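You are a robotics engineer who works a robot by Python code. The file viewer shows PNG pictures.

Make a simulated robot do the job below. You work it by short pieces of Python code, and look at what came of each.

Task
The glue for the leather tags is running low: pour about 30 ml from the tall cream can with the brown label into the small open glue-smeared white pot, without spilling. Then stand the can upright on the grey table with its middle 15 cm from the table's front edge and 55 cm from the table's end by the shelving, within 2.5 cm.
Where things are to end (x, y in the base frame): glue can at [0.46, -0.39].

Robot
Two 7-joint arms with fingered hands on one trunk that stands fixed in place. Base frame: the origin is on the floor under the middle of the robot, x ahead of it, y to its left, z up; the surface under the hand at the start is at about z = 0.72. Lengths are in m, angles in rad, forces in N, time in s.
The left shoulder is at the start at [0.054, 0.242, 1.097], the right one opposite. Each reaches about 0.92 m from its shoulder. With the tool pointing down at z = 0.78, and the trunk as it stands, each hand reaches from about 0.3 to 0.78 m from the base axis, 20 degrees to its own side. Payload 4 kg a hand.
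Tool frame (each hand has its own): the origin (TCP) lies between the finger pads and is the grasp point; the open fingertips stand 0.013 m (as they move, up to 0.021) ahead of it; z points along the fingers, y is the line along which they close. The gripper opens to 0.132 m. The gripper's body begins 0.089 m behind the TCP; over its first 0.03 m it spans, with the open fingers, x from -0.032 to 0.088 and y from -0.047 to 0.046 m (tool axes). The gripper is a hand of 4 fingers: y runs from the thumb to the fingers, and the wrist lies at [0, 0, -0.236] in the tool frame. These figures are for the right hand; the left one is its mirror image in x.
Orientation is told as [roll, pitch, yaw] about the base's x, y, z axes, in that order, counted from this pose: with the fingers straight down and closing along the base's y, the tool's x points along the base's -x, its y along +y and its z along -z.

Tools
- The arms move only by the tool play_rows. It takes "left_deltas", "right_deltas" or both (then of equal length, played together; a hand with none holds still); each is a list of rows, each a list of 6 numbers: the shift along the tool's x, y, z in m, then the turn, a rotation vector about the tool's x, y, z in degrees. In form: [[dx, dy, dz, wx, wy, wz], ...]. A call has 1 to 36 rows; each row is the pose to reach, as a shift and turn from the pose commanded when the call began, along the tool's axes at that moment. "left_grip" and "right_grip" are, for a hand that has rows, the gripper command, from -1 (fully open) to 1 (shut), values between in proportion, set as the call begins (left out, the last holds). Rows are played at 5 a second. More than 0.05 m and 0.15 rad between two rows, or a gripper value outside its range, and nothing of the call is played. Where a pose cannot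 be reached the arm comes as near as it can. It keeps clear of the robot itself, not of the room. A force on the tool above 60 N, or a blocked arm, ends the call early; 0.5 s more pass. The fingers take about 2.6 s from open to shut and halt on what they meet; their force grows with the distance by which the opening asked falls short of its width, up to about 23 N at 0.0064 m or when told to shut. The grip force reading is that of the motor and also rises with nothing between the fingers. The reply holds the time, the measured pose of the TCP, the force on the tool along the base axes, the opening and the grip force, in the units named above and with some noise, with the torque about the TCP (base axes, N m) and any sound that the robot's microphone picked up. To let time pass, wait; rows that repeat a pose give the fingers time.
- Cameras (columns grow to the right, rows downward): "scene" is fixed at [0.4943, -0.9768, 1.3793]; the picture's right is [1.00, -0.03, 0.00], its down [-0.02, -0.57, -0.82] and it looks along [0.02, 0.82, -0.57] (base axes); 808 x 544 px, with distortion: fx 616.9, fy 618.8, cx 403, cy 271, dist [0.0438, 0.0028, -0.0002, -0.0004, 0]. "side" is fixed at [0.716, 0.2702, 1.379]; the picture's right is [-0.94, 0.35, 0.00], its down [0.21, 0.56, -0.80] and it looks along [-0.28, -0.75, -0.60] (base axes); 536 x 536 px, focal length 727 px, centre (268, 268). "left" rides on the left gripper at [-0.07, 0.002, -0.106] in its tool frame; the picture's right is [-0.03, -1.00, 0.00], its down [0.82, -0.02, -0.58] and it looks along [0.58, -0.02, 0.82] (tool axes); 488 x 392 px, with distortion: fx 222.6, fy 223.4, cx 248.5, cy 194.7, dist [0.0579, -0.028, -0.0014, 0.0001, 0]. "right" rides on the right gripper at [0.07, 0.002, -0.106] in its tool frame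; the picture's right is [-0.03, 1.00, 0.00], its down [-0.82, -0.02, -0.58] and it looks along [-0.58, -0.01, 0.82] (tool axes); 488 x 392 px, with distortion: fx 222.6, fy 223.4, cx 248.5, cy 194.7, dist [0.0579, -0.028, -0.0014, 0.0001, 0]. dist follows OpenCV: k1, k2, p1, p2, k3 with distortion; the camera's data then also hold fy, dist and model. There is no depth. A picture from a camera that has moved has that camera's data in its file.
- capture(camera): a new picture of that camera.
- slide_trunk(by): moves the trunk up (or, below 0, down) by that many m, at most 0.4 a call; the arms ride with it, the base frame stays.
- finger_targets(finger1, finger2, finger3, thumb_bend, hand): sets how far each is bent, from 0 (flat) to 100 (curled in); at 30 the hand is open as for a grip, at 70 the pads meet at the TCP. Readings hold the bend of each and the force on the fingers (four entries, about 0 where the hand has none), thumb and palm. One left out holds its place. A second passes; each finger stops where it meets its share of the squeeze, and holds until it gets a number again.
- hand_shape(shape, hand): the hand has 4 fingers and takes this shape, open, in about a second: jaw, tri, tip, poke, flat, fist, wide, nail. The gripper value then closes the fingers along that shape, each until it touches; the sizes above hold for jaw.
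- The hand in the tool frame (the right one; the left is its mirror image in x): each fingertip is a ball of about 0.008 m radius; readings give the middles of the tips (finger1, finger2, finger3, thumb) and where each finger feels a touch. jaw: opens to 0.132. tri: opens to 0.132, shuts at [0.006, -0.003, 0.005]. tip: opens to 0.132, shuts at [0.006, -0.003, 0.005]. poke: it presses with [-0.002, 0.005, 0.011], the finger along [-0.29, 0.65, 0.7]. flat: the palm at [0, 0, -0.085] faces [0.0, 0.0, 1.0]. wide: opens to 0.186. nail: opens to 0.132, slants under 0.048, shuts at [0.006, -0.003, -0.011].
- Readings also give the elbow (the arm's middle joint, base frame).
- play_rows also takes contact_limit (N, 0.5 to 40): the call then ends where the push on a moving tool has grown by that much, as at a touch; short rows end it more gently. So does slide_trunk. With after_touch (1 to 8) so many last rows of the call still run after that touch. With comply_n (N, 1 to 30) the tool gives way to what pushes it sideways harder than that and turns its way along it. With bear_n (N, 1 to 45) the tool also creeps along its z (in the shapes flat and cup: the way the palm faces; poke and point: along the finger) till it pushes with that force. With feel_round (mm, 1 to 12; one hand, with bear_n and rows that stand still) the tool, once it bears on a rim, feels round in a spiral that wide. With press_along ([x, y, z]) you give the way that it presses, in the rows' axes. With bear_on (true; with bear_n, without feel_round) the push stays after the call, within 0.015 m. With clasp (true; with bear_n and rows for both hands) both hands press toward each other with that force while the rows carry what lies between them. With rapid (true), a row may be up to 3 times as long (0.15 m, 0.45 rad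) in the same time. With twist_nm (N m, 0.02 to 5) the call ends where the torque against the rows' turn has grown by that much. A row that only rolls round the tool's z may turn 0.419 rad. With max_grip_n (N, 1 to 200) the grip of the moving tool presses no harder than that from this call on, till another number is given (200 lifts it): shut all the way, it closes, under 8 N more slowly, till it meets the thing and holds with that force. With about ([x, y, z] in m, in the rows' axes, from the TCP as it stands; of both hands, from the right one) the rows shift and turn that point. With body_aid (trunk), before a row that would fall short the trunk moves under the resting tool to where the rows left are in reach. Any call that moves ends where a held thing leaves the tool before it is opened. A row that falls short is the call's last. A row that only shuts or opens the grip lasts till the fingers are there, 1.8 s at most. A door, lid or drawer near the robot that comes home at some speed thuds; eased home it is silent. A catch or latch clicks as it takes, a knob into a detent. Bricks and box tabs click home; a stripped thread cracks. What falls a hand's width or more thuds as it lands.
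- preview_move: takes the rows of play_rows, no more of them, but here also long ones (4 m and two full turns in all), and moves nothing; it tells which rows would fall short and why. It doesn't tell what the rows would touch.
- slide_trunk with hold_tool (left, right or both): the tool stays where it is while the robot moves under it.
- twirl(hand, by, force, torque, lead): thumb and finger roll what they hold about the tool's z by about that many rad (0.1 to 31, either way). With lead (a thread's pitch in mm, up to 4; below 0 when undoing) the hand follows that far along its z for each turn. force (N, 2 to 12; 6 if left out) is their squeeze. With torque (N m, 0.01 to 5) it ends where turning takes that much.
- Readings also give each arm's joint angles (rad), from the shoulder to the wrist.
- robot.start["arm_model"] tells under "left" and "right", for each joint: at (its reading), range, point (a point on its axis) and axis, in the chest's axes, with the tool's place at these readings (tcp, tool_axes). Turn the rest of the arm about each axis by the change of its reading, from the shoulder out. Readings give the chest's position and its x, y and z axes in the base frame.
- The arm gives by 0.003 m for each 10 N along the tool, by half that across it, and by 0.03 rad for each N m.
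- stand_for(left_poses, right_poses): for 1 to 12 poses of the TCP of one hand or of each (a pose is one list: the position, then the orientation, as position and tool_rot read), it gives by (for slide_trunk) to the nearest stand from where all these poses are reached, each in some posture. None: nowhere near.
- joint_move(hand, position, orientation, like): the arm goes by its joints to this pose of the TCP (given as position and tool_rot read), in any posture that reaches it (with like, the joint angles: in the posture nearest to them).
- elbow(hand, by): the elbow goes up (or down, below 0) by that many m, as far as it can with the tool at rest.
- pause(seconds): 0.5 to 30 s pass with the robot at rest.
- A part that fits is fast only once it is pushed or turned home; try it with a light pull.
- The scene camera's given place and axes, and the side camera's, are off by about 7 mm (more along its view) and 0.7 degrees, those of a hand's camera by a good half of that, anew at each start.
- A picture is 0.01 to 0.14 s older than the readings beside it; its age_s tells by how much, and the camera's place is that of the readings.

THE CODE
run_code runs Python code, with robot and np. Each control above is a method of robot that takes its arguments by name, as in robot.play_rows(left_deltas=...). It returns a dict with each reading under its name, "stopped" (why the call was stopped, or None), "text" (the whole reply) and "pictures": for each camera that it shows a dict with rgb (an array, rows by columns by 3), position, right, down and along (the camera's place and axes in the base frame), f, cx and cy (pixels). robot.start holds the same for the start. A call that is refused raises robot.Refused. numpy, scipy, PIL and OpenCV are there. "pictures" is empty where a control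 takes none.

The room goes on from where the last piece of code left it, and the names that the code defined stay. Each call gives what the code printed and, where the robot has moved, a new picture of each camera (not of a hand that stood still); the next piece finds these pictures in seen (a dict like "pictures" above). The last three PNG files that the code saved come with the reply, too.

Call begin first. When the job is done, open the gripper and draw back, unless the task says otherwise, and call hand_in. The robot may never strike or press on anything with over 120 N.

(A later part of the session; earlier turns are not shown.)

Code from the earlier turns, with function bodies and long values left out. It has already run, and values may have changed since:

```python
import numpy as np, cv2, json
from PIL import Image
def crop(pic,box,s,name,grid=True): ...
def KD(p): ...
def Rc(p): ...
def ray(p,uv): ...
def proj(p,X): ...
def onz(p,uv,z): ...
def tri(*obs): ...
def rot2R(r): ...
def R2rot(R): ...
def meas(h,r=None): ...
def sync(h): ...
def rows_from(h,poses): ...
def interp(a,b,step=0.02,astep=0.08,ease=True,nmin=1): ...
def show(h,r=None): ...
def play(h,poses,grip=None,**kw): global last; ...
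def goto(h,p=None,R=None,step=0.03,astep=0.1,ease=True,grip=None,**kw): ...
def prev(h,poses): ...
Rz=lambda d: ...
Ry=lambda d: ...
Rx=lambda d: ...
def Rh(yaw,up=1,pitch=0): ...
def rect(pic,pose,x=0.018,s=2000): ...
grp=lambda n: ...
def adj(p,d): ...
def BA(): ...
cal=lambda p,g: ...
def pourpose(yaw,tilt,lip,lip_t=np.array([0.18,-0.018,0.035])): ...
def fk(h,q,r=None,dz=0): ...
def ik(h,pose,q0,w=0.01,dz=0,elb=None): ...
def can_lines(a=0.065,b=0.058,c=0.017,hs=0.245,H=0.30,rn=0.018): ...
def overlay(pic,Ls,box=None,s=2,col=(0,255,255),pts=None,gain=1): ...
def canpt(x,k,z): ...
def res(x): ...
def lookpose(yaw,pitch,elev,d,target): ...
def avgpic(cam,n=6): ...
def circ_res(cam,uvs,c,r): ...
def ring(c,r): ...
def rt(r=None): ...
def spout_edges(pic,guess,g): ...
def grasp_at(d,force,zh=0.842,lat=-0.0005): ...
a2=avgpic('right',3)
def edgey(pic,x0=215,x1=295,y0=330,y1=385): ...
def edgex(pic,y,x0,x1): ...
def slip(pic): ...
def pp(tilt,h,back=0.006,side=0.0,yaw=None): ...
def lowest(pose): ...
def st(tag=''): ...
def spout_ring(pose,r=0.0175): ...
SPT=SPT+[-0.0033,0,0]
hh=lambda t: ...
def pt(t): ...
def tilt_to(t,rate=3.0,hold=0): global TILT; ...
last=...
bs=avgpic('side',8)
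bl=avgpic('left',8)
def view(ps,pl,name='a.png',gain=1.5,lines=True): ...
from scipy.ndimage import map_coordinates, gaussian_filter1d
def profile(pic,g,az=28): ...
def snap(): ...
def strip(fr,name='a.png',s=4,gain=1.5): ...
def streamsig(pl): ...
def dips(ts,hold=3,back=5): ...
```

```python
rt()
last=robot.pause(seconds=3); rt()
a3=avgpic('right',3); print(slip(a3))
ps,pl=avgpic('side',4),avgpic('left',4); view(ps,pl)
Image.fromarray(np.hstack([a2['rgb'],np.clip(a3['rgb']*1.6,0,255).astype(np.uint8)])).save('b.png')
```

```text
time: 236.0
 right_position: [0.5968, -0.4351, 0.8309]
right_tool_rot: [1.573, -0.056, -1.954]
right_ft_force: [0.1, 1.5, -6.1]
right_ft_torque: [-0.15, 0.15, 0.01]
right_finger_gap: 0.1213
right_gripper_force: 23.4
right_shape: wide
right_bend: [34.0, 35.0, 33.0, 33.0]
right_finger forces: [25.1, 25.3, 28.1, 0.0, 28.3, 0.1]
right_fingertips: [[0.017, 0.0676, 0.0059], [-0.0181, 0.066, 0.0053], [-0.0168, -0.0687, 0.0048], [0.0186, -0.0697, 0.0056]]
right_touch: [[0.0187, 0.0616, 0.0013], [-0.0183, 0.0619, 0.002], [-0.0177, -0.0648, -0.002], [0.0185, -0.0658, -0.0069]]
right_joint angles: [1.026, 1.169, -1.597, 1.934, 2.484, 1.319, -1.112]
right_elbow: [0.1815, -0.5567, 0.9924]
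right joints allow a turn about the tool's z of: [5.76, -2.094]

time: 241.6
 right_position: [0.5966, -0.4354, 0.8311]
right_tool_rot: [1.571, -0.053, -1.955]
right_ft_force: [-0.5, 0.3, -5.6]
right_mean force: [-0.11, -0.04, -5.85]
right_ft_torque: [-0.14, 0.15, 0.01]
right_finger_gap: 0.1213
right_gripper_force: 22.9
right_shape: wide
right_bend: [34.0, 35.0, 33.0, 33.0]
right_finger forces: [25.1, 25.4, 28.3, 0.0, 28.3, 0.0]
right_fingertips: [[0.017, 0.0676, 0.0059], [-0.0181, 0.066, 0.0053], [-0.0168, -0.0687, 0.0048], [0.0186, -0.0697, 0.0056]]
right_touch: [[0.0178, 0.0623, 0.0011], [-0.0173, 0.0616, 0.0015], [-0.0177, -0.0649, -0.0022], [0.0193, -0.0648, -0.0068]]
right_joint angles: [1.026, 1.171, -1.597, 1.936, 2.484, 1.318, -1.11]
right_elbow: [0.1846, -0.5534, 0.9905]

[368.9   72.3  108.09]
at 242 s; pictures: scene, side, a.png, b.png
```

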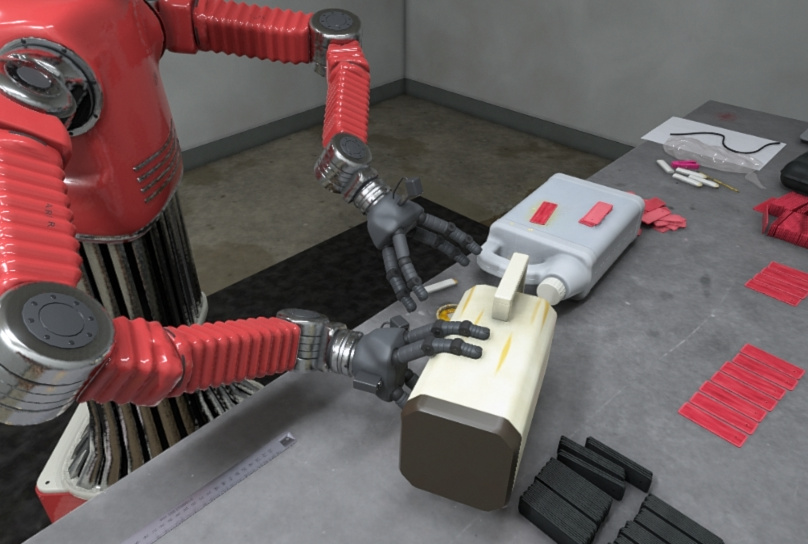

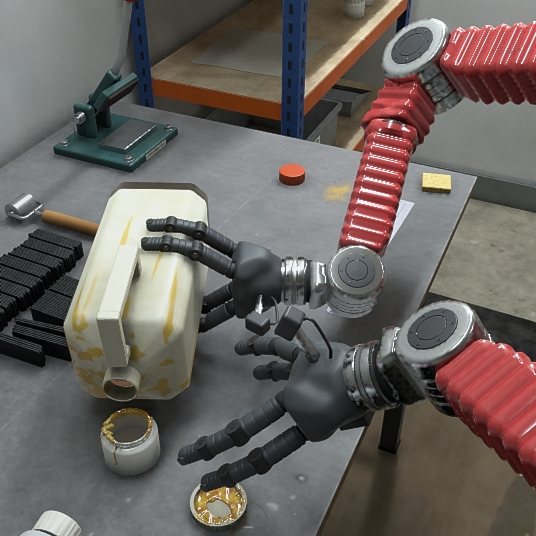

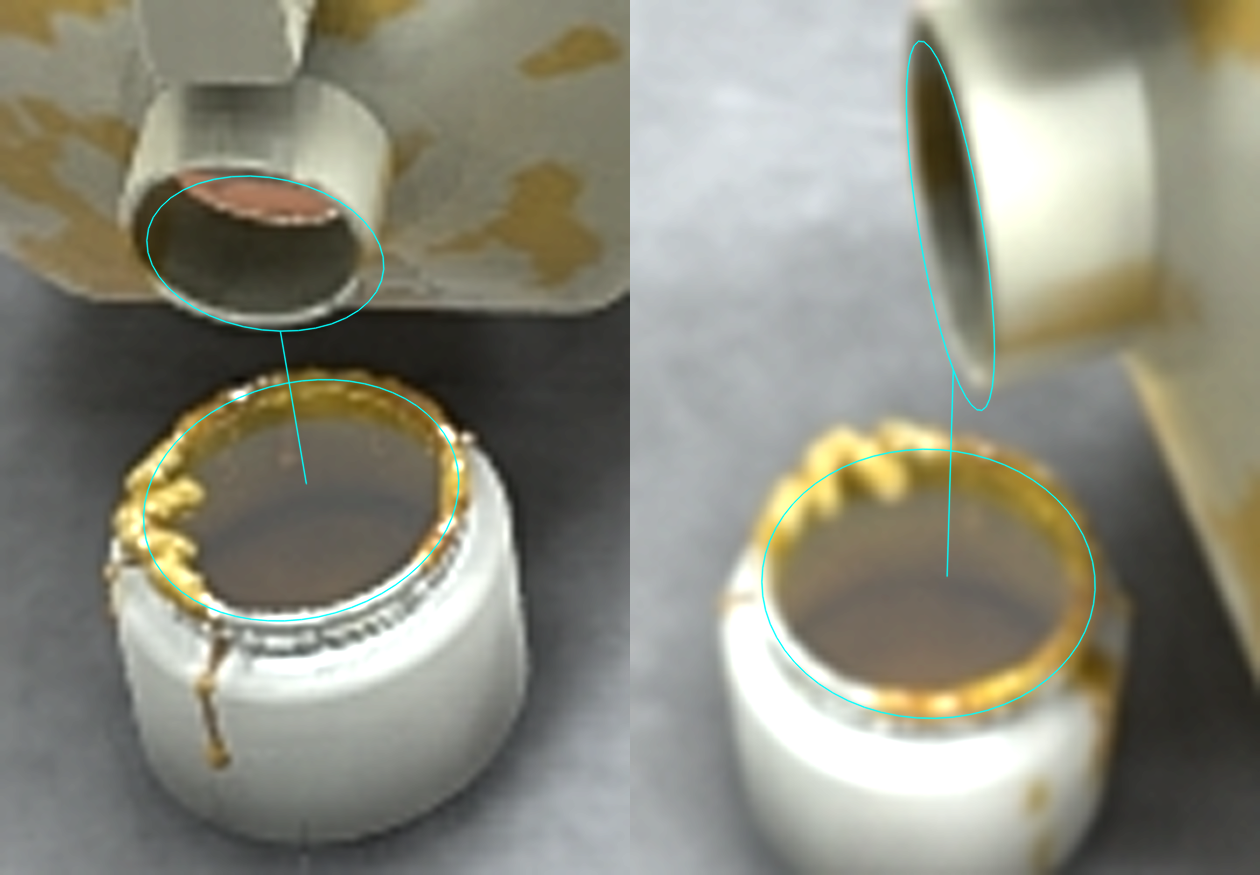

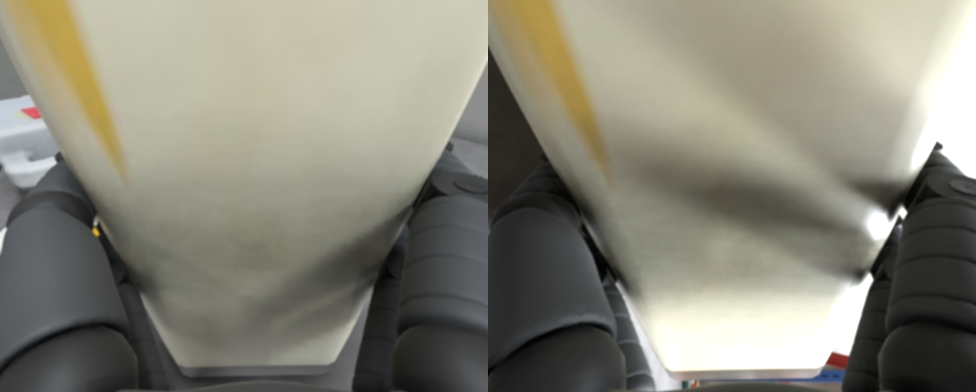

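```python
SPT=SPT+[0,0,0.002]; LIP=SPT+[0,-0.0175,0]
fr=dips([99,100],back=6); st(); print(slip(avgpic('right',2)))
```

```text
99 244.7 [0.2, 0.1, -6.1] 0.1213
100 246.4 [0.0, -0.3, -5.7] 0.1213
 t 248.1 None pos [0.5948, -0.4349, 0.8335] F [0.4, 0.5, -6.0] T [-0.21, 0.2, -0.02] gap 0.1213 [25.0, 25.4, 28.0, 0.1, 28.4, 0.1] q [1.054, 1.178, -1.625, 1.951, 2.491, 1.333, -1.127]
[368.93  71.93 107.48]
at 250 s; pictures: scene, right, side, a.png
```

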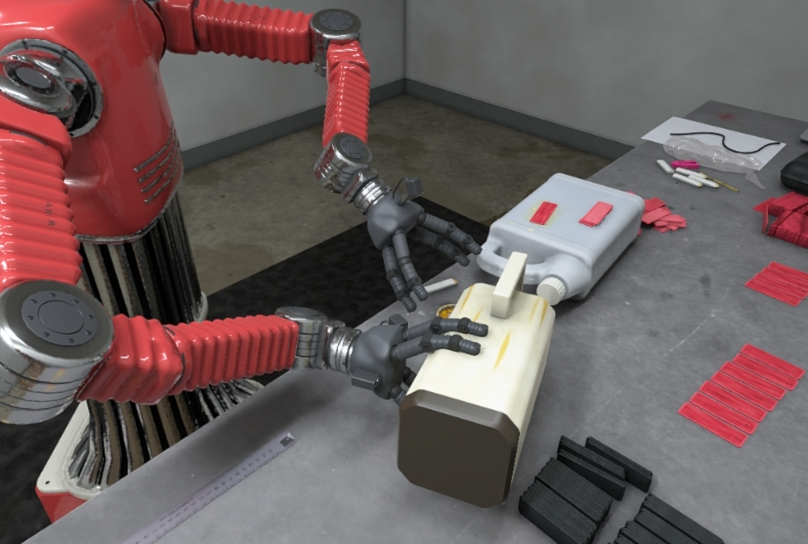

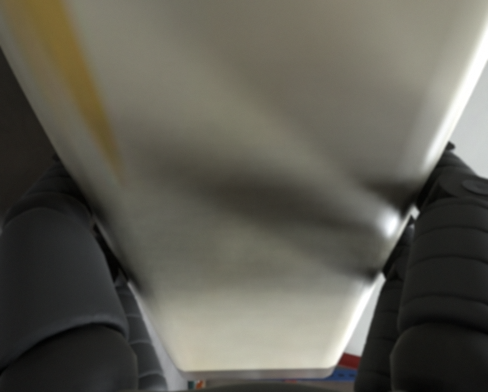

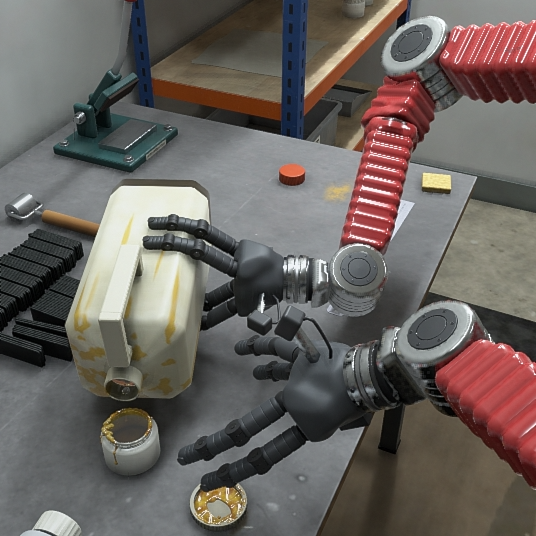

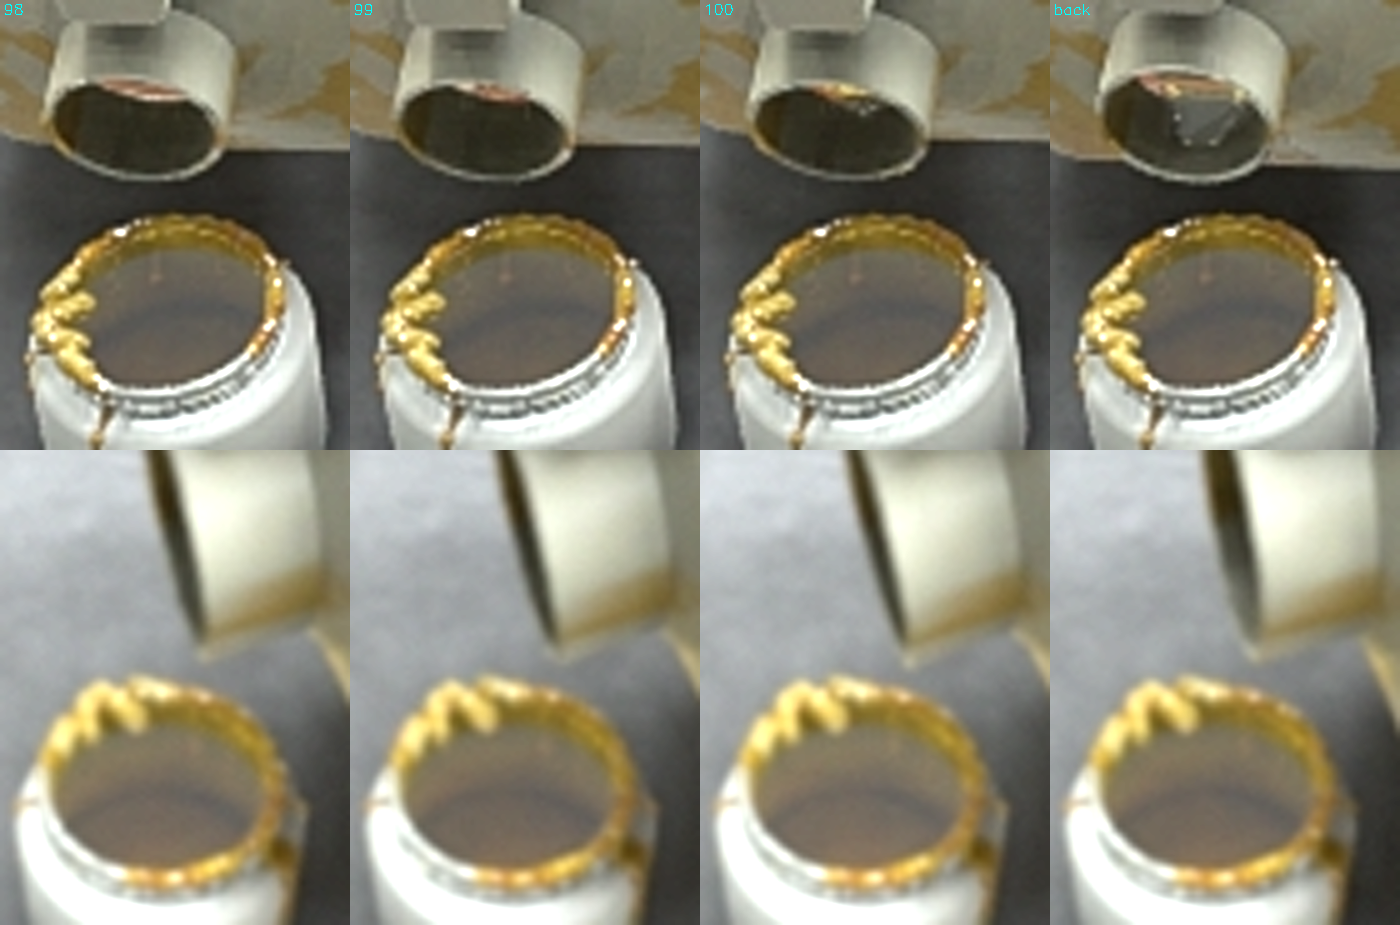

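```python
fr=[]
for i in range(6):
    ps,pl=snap(); fr.append((str(last['time']),ps,pl))
    last=robot.pause(seconds=1.0)
def strip2(fr,name='a.png',s=4,gain=1.6,cols=6):
    tiles=[]
    for tag,ps,pl in fr:
        a=overlay(ps,[],(98,368,158,448),s,gain=gain); b=overlay(pl,[],(220,55,280,130),s,gain=gain)
        cv2.putText(a,tag,(3,14),cv2.FONT_HERSHEY_SIMPLEX,0.5,(0,255,255),1); tiles.append(np.vstack([a,b]))
    while len(tiles)%cols: tiles.append(tiles[0]*0)
    Image.fromarray(np.vstack([np.hstack(tiles[i:i+cols]) for i in range(0,len(tiles),cols)])).save(name)
strip2(fr); st()
```

```text
t 257.2 None pos [0.5948, -0.4347, 0.8352] F [0.02, 0.0, -5.81] T [-0.13, 0.16, -0.05] gap 0.1213 [25.2, 25.4, 28.0, 0.0, 28.3, 0.0] q [1.054, 1.178, -1.625, 1.953, 2.491, 1.333, -1.129]
at 257 s; pictures: scene, side, a.png
```

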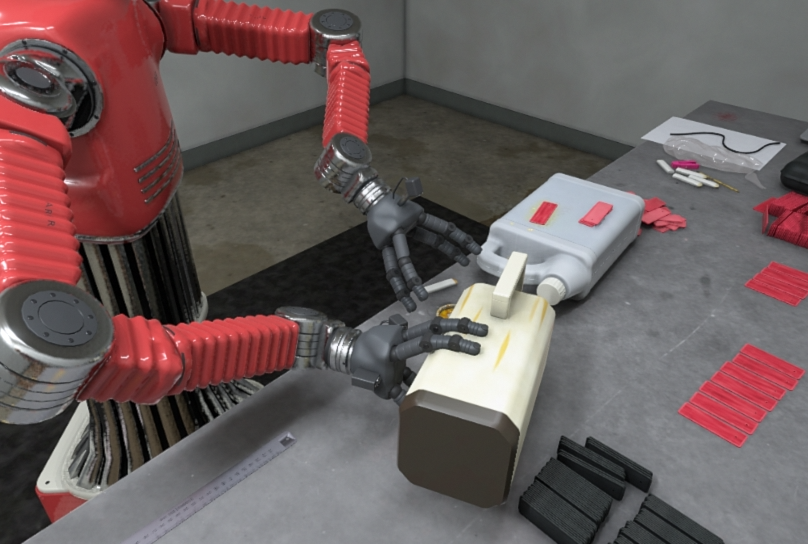

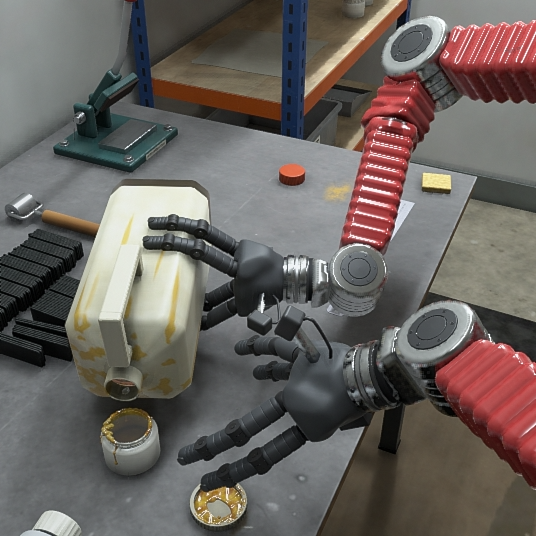

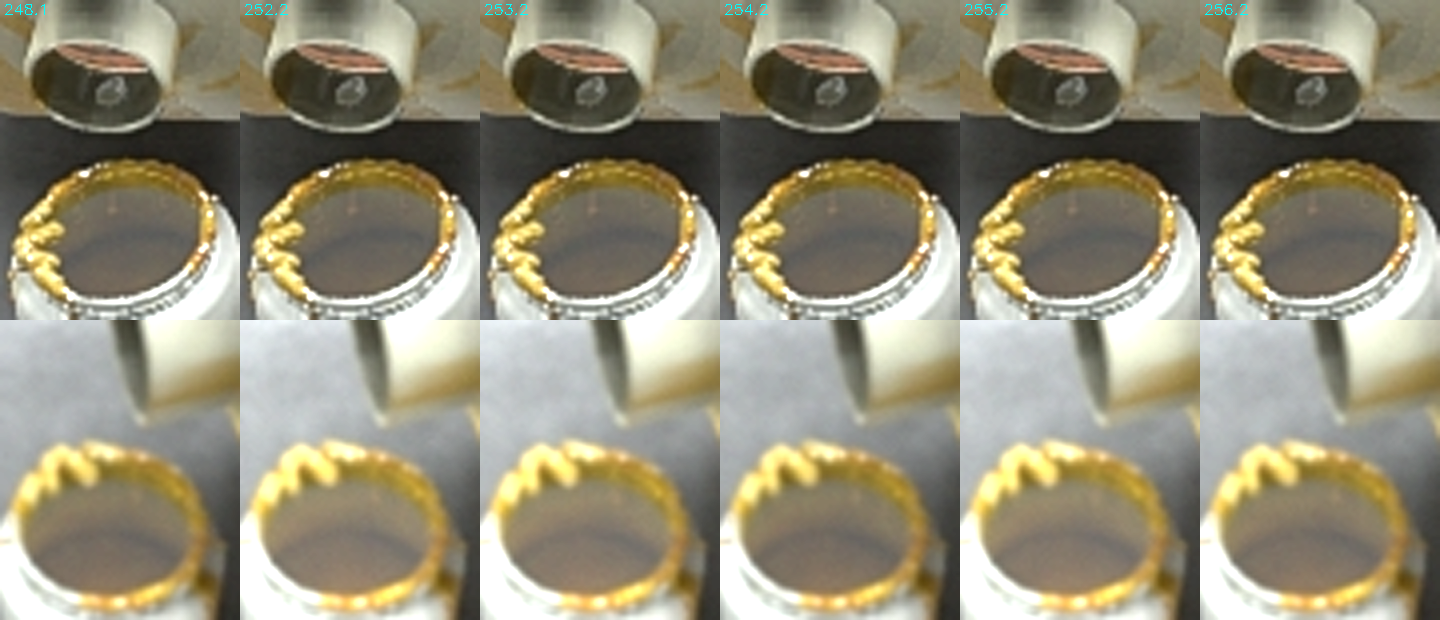

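```python
def dip(t,n,dt=0.5,back=93,after=3,name='a.png',rate=4):
    global last
    fr=[]
    tilt_to(t,rate=rate); t0=last['time']
    for i in range(n):
        ps,pl=snap(); fr.append(('%.1f @%.1f'%(last['time']-t0,t),ps,pl))
        if i<n-1: last=robot.pause(seconds=dt)
    tilt_to(back,rate=8)
    for i in range(after):
        ps,pl=snap(); fr.append(('%.1f back'%(last['time']-t0),ps,pl))
        last=robot.pause(seconds=0.7)
    strip2(fr,name,cols=5 if len(fr)<=10 else 6); st(); return fr
fr=dip(100.5,7)
```

```text
t 269.4 None pos [0.5957, -0.4354, 0.8312] F [-0.1, -0.14, -5.5] T [-0.11, 0.15, 0.0] gap 0.1214 [25.2, 25.2, 28.0, 0.1, 28.3, 0.1] q [1.037, 1.175, -1.609, 1.944, 2.487, 1.328, -1.11]
at 269 s; pictures: scene, right, side, a.png
```

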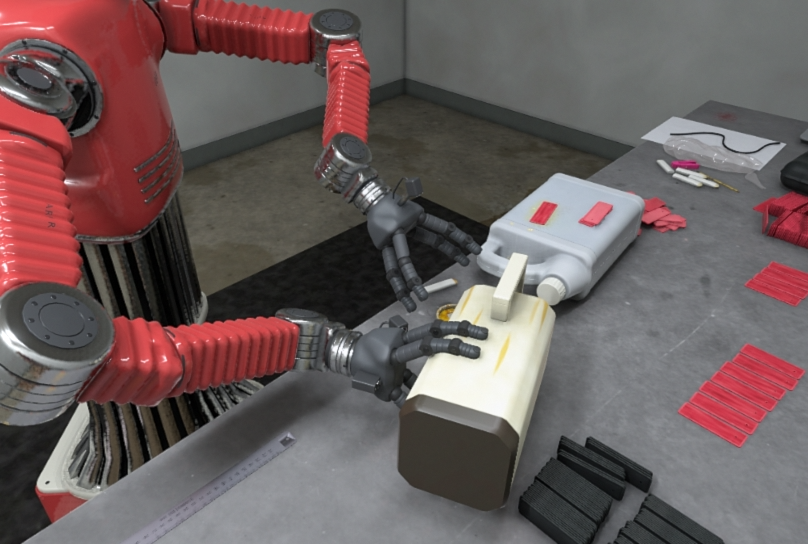

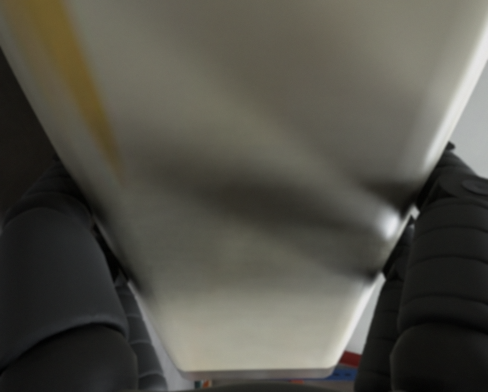

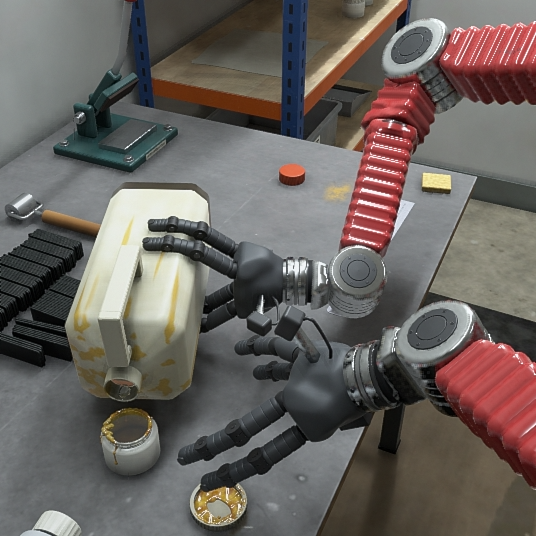

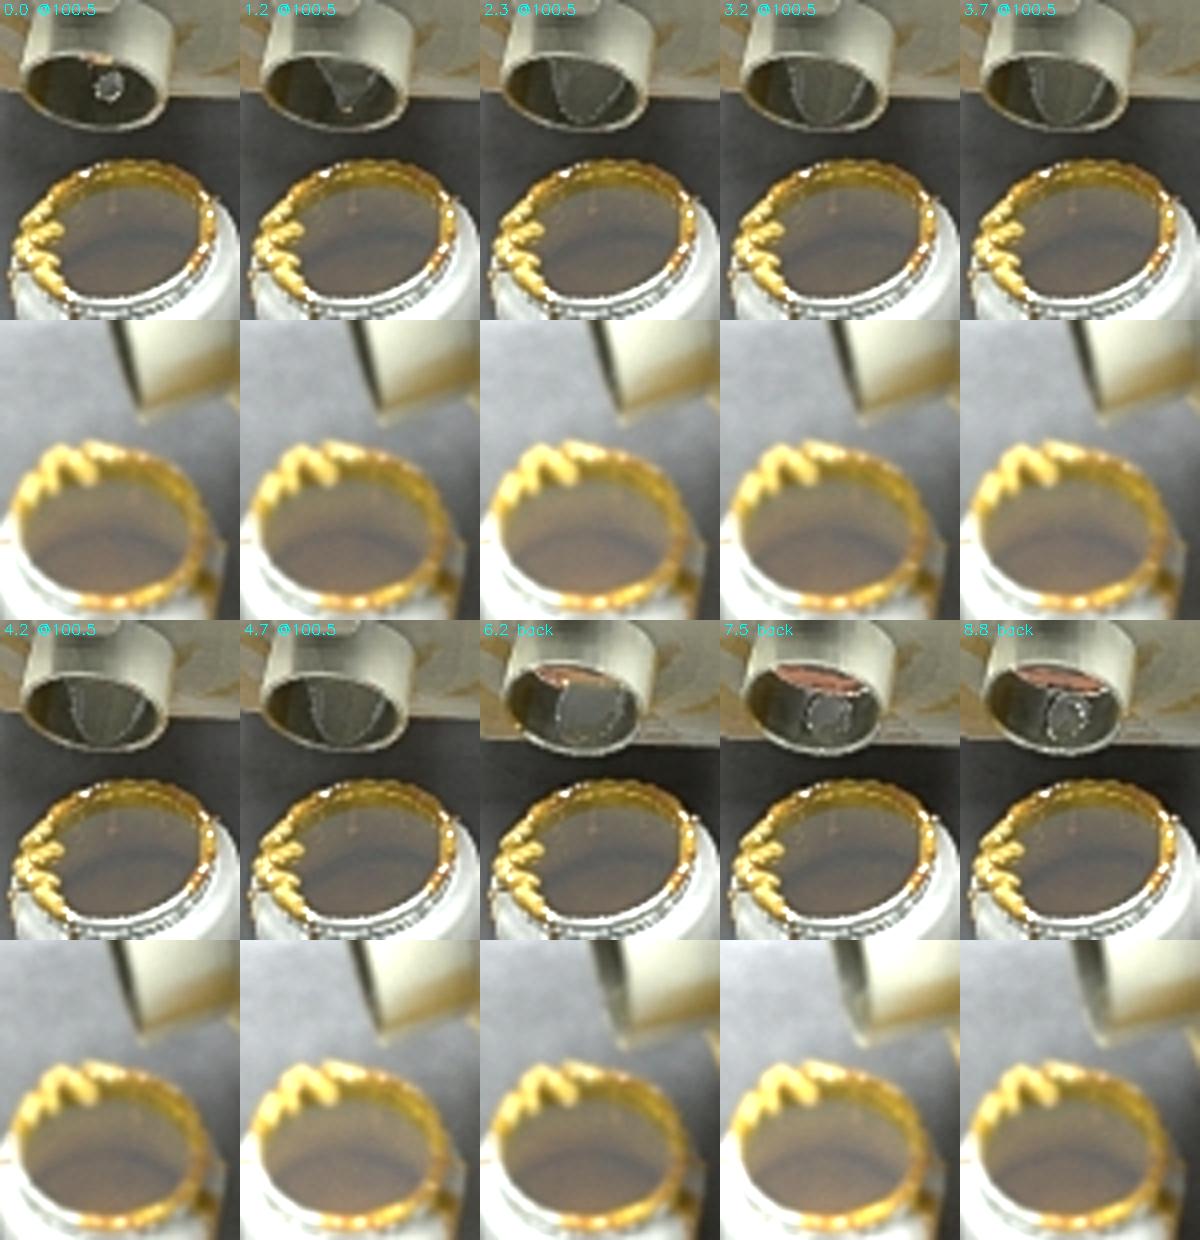

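```python
import matplotlib; matplotlib.use('Agg'); import matplotlib.pyplot as plt
hist=[('base',bs,bl)]
def record(tag,wt=15):
    global last
    last=robot.pause(seconds=wt); print(tag,'weight',last['right_mean force'])
    ps,pl=avgpic('side',8),avgpic('left',8); hist.append((tag,ps,pl))
    fig,ax=plt.subplots(1,2,figsize=(13,5))
    for tg,a,b in hist:
        for k,(pic,g) in enumerate(((a,'Sd'),(b,'L'))):
            zs,o=profile(pic,g); y=o.mean(1); ax[k].plot(zs*1000,y/y[20:60].mean(),label=tg)
    for a in ax: a.grid(); a.legend(); a.set_ylim(0.7,1.4)
    plt.tight_layout(); plt.savefig('p.png'); plt.close()
record('d1')
fr=dip(102,6)
```

```text
Traceback (most recent call last):
  File "code44", line 2, in <module>
    import matplotlib; matplotlib.use('Agg'); import matplotlib.pyplot as plt
    ^^^^^^^^^^^^^^^^^
ModuleNotFoundError: No module named 'matplotlib'
at 269 s; pictures: none, as the robot has not moved
```

```python
hist=[('base',bs,bl)]
COL=[(0,0,0),(255,0,0),(0,150,0),(0,0,255),(200,120,0),(160,0,160),(0,160,160),(120,120,120)]
def plotprof(sel=None):
    im=np.full((520,1400,3),255,np.uint8)
    H=hist if sel is None else [hist[i] for i in sel]
    for k,g in enumerate(('Sd','L')):
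        for z in range(-40,-7,2):
            X=int(k*700+30+(z+40)*20); cv2.line(im,(X,0),(X,500),(220,220,220),1); cv2.putText(im,str(z),(X-12,515),cv2.FONT_HERSHEY_SIMPLEX,0.35,(0,0,0),1)
        for j,h in enumerate(H):
            zs,o=profile(h[1+k],g); y=o.mean(1); y=y/y[20:60].mean()
            pts=np.c_[k*700+30+(zs*1000+40)*20,300-(y-1)*900].astype(np.int32)
            cv2.polylines(im,[pts],False,COL[j%8],1,cv2.LINE_AA); cv2.putText(im,h[0],(k*700+40,20+16*j),cv2.FONT_HERSHEY_SIMPLEX,0.5,COL[j%8],1)
    Image.fromarray(im).save('p.png')
def record(tag,wt=15):
    global last
    last=robot.pause(seconds=wt); print(tag,'weight',last['right_mean force'])
    ps,pl=avgpic('side',8),avgpic('left',8); hist.append((tag,ps,pl)); plotprof()
record('d1')
fr=dip(102,6)
```

```text
d1 weight [0.11, -0.02, -5.85]
 t 296.9 None pos [0.5952, -0.4351, 0.8306] F [-0.1, 0.02, -5.31] T [-0.13, 0.15, -0.01] gap 0.1214 [25.2, 25.2, 28.0, 0.1, 28.4, 0.0] q [1.045, 1.173, -1.621, 1.944, 2.489, 1.333, -1.11]
at 297 s; pictures: scene, side, p.png, a.png
```

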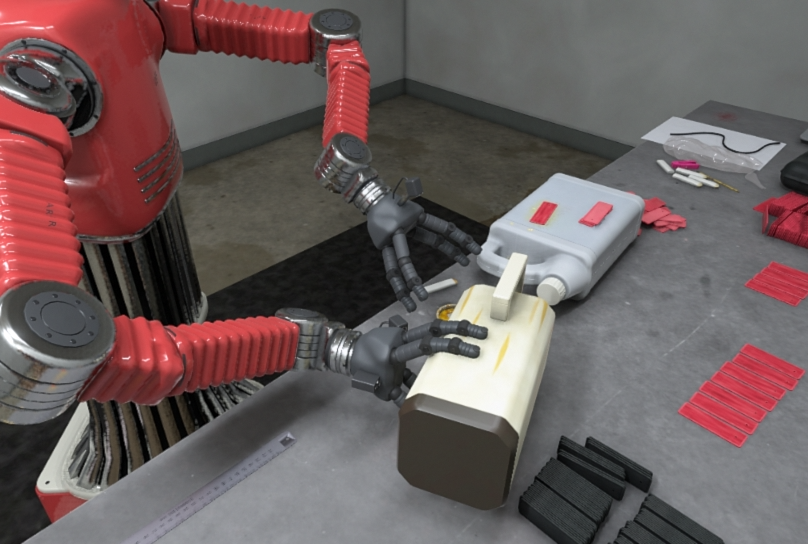

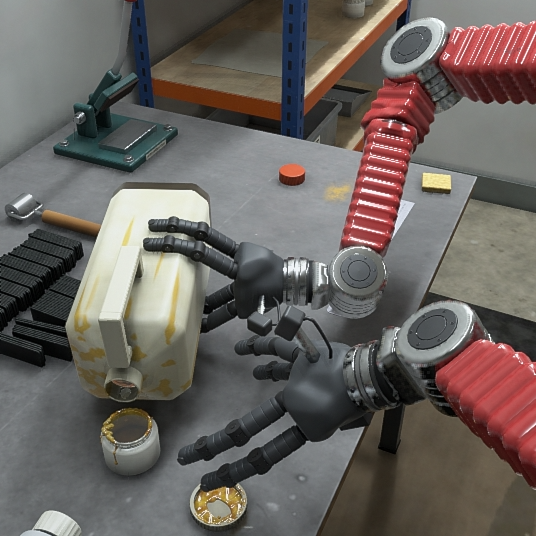

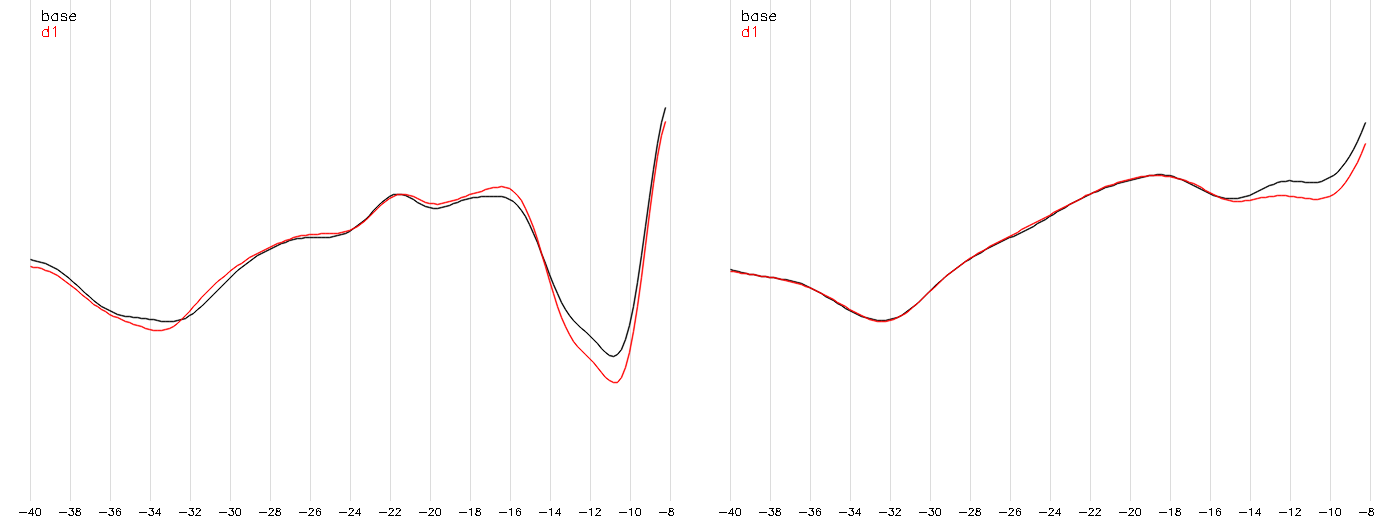

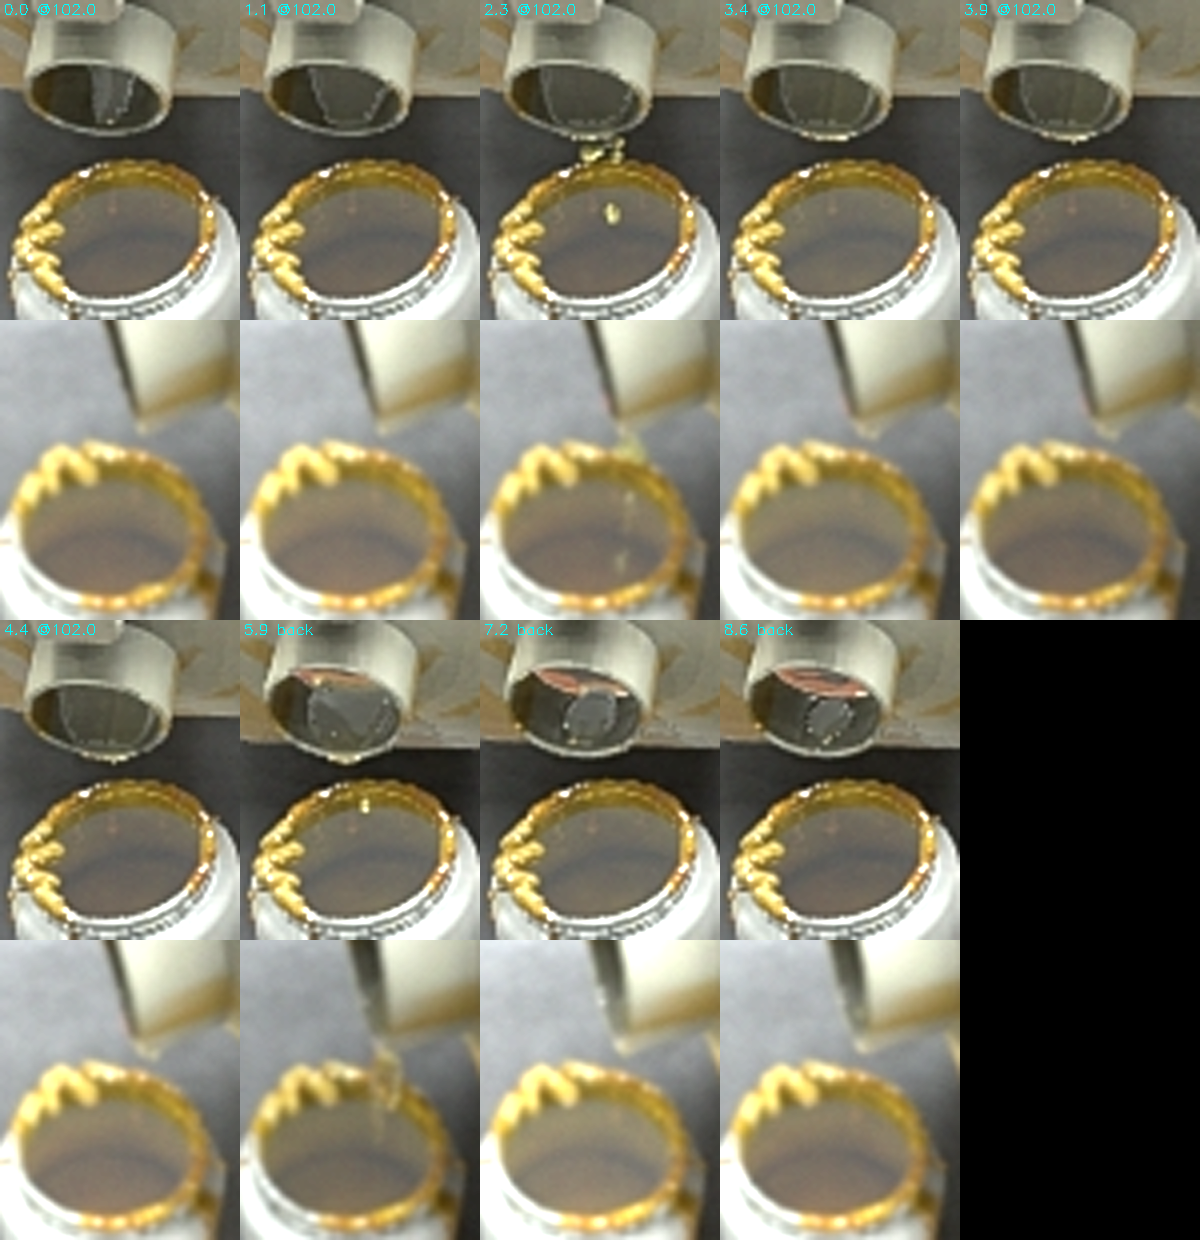

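```python
record('d2',10)
hh=lambda t:0.031+max(0,95-t)*0.003
def pt(t): return pp(t,hh(t),back=-0.003,side=0.0005)
goto('right',*pt(93),step=0.002)
fr=dip(103.5,7)
record('d3',15)
```

```text
d2 weight [-0.03, 0.08, -5.74]
 t 322.1 None pos [0.5985, -0.4301, 0.8333] F [0.08, 0.08, -5.81] T [-0.16, 0.18, 0.01] gap 0.1214 [25.1, 25.2, 27.9, 0.0, 28.4, 0.1] q [1.035, 1.164, -1.593, 1.95, 2.501, 1.332, -1.133]
d3 weight [0.03, 0.07, -5.78]
at 337 s; pictures: scene, right, side, a.png, p.png
```

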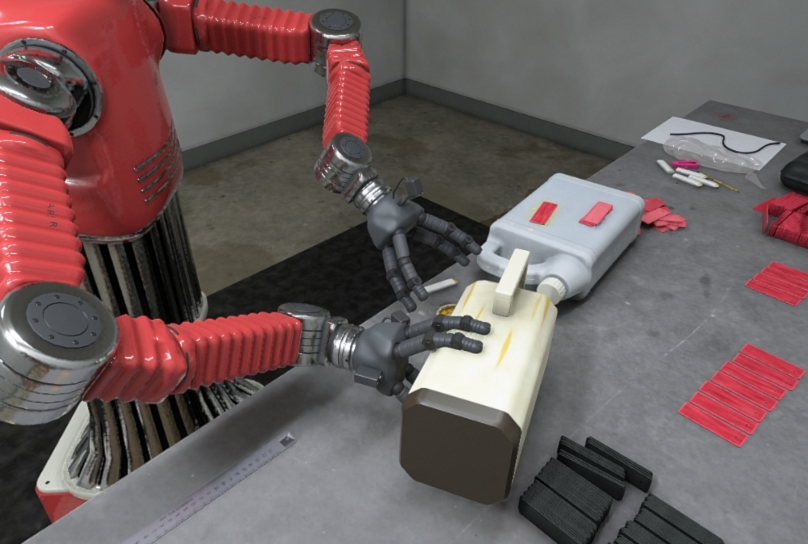

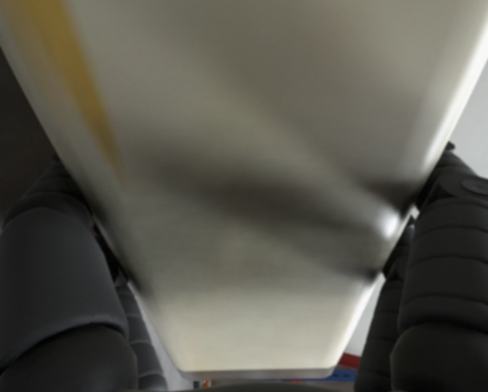

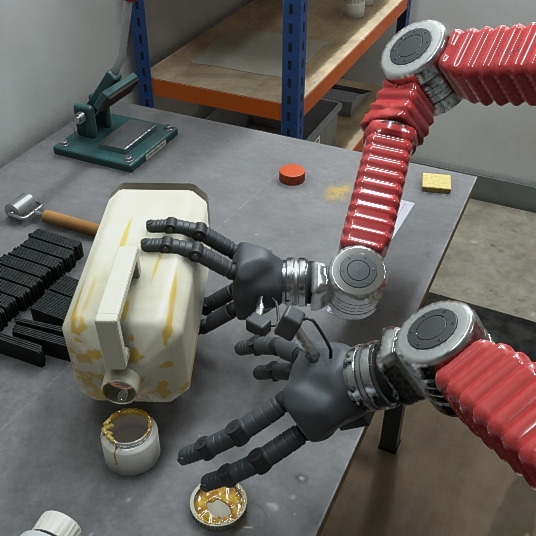

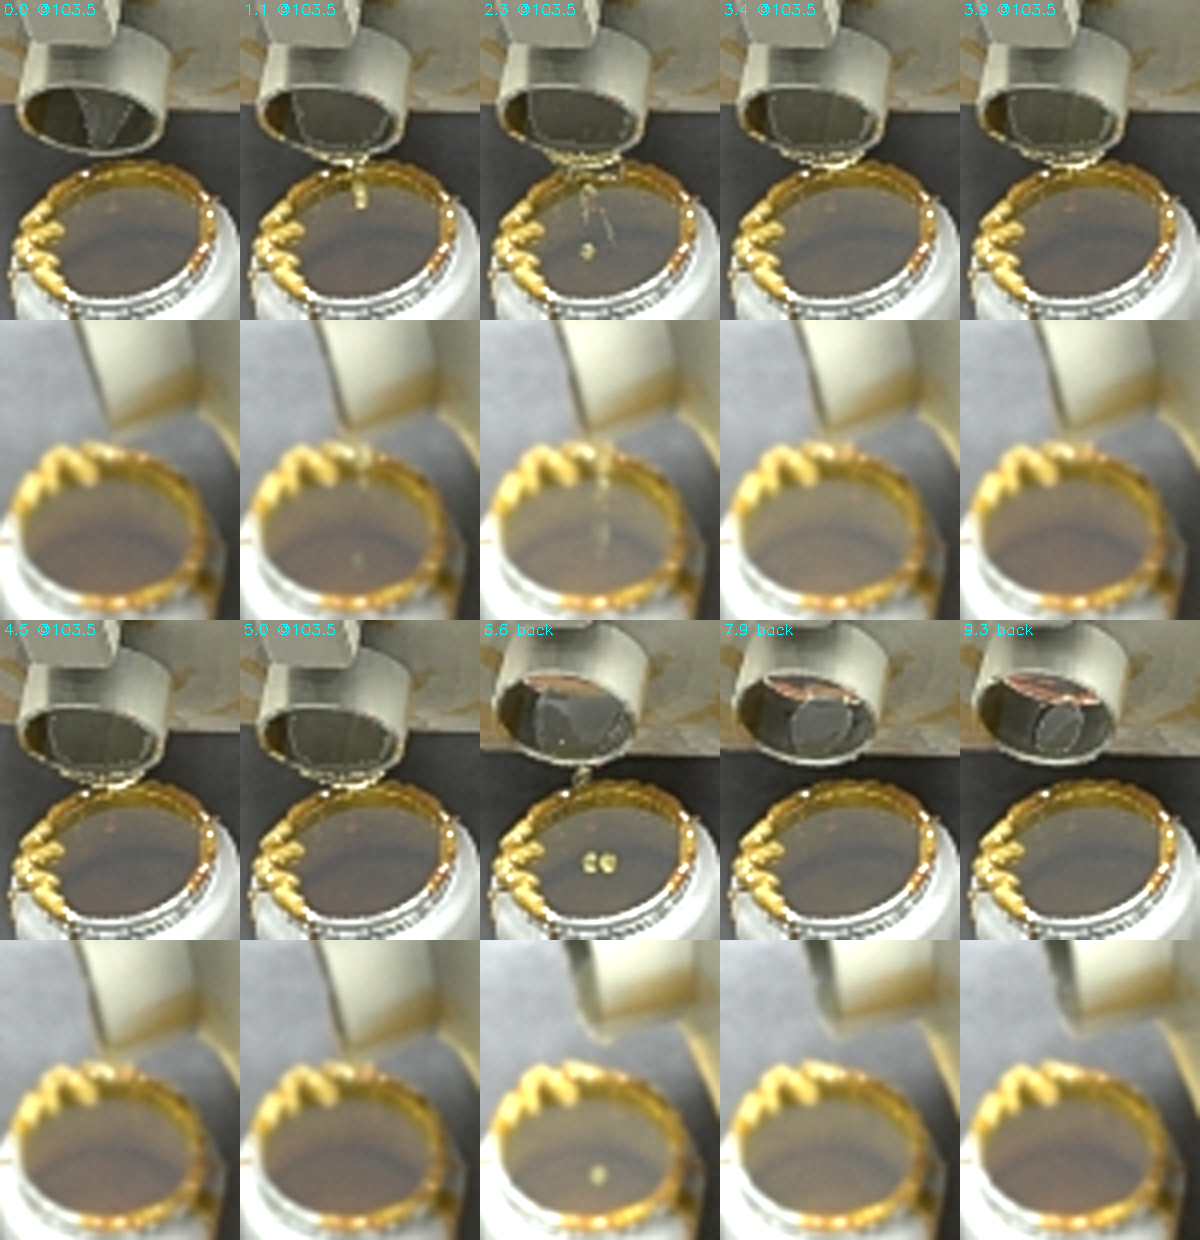

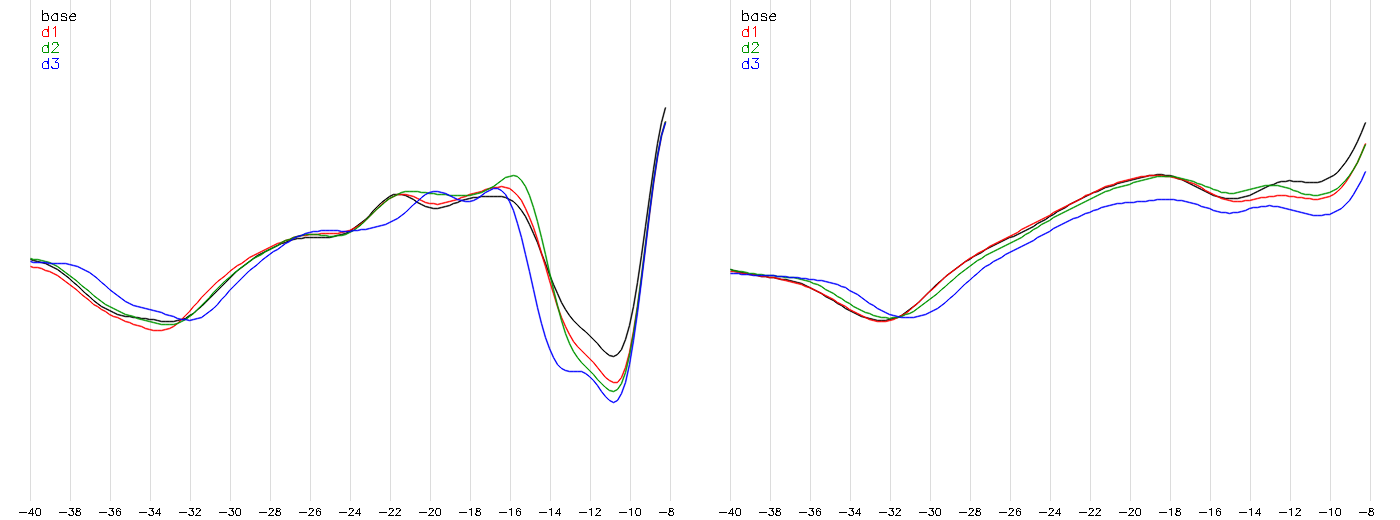

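```python
def level(pic,g):
    zs,o=profile(pic,g); y=gaussian_filter1d(o.mean(1),3); y2=gaussian_filter1d(o.mean(1),8,order=2)
    m=(zs>-0.036)&(zs<-0.016)
    i=np.where(m)[0][y2[m].argmax()]; j=np.where(m)[0][y[m].argmin()]
    return round(zs[i]*1000,1),round(zs[j]*1000,1)
fr=dip(105.5,7)
record('d4',15)
for h in hist: print(h[0],level(h[1],'Sd'),level(h[2],'L'))
```

```text
t 351.5 None pos [0.5979, -0.4302, 0.8344] F [0.12, -0.44, -5.52] T [-0.12, 0.18, -0.01] gap 0.1214 [25.1, 25.2, 27.8, 0.0, 28.3, 0.0] q [1.033, 1.161, -1.599, 1.944, 2.494, 1.335, -1.127]
d4 weight [0.04, 0.02, -5.57]
base (np.float64(-32.8), np.float64(-33.2)) (np.float64(-32.2), np.float64(-32.4))
d1 (np.float64(-33.6), np.float64(-33.6)) (np.float64(-32.2), np.float64(-32.4))
d2 (np.float64(-33.0), np.float64(-33.2)) (np.float64(-31.8), np.float64(-32.0))
d3 (np.float64(-31.8), np.float64(-32.2)) (np.float64(-30.8), np.float64(-31.0))
d4 (np.float64(-28.6), np.float64(-29.0)) (np.float64(-27.4), np.float64(-27.8))
at 366 s; pictures: scene, side, a.png, p.png
```

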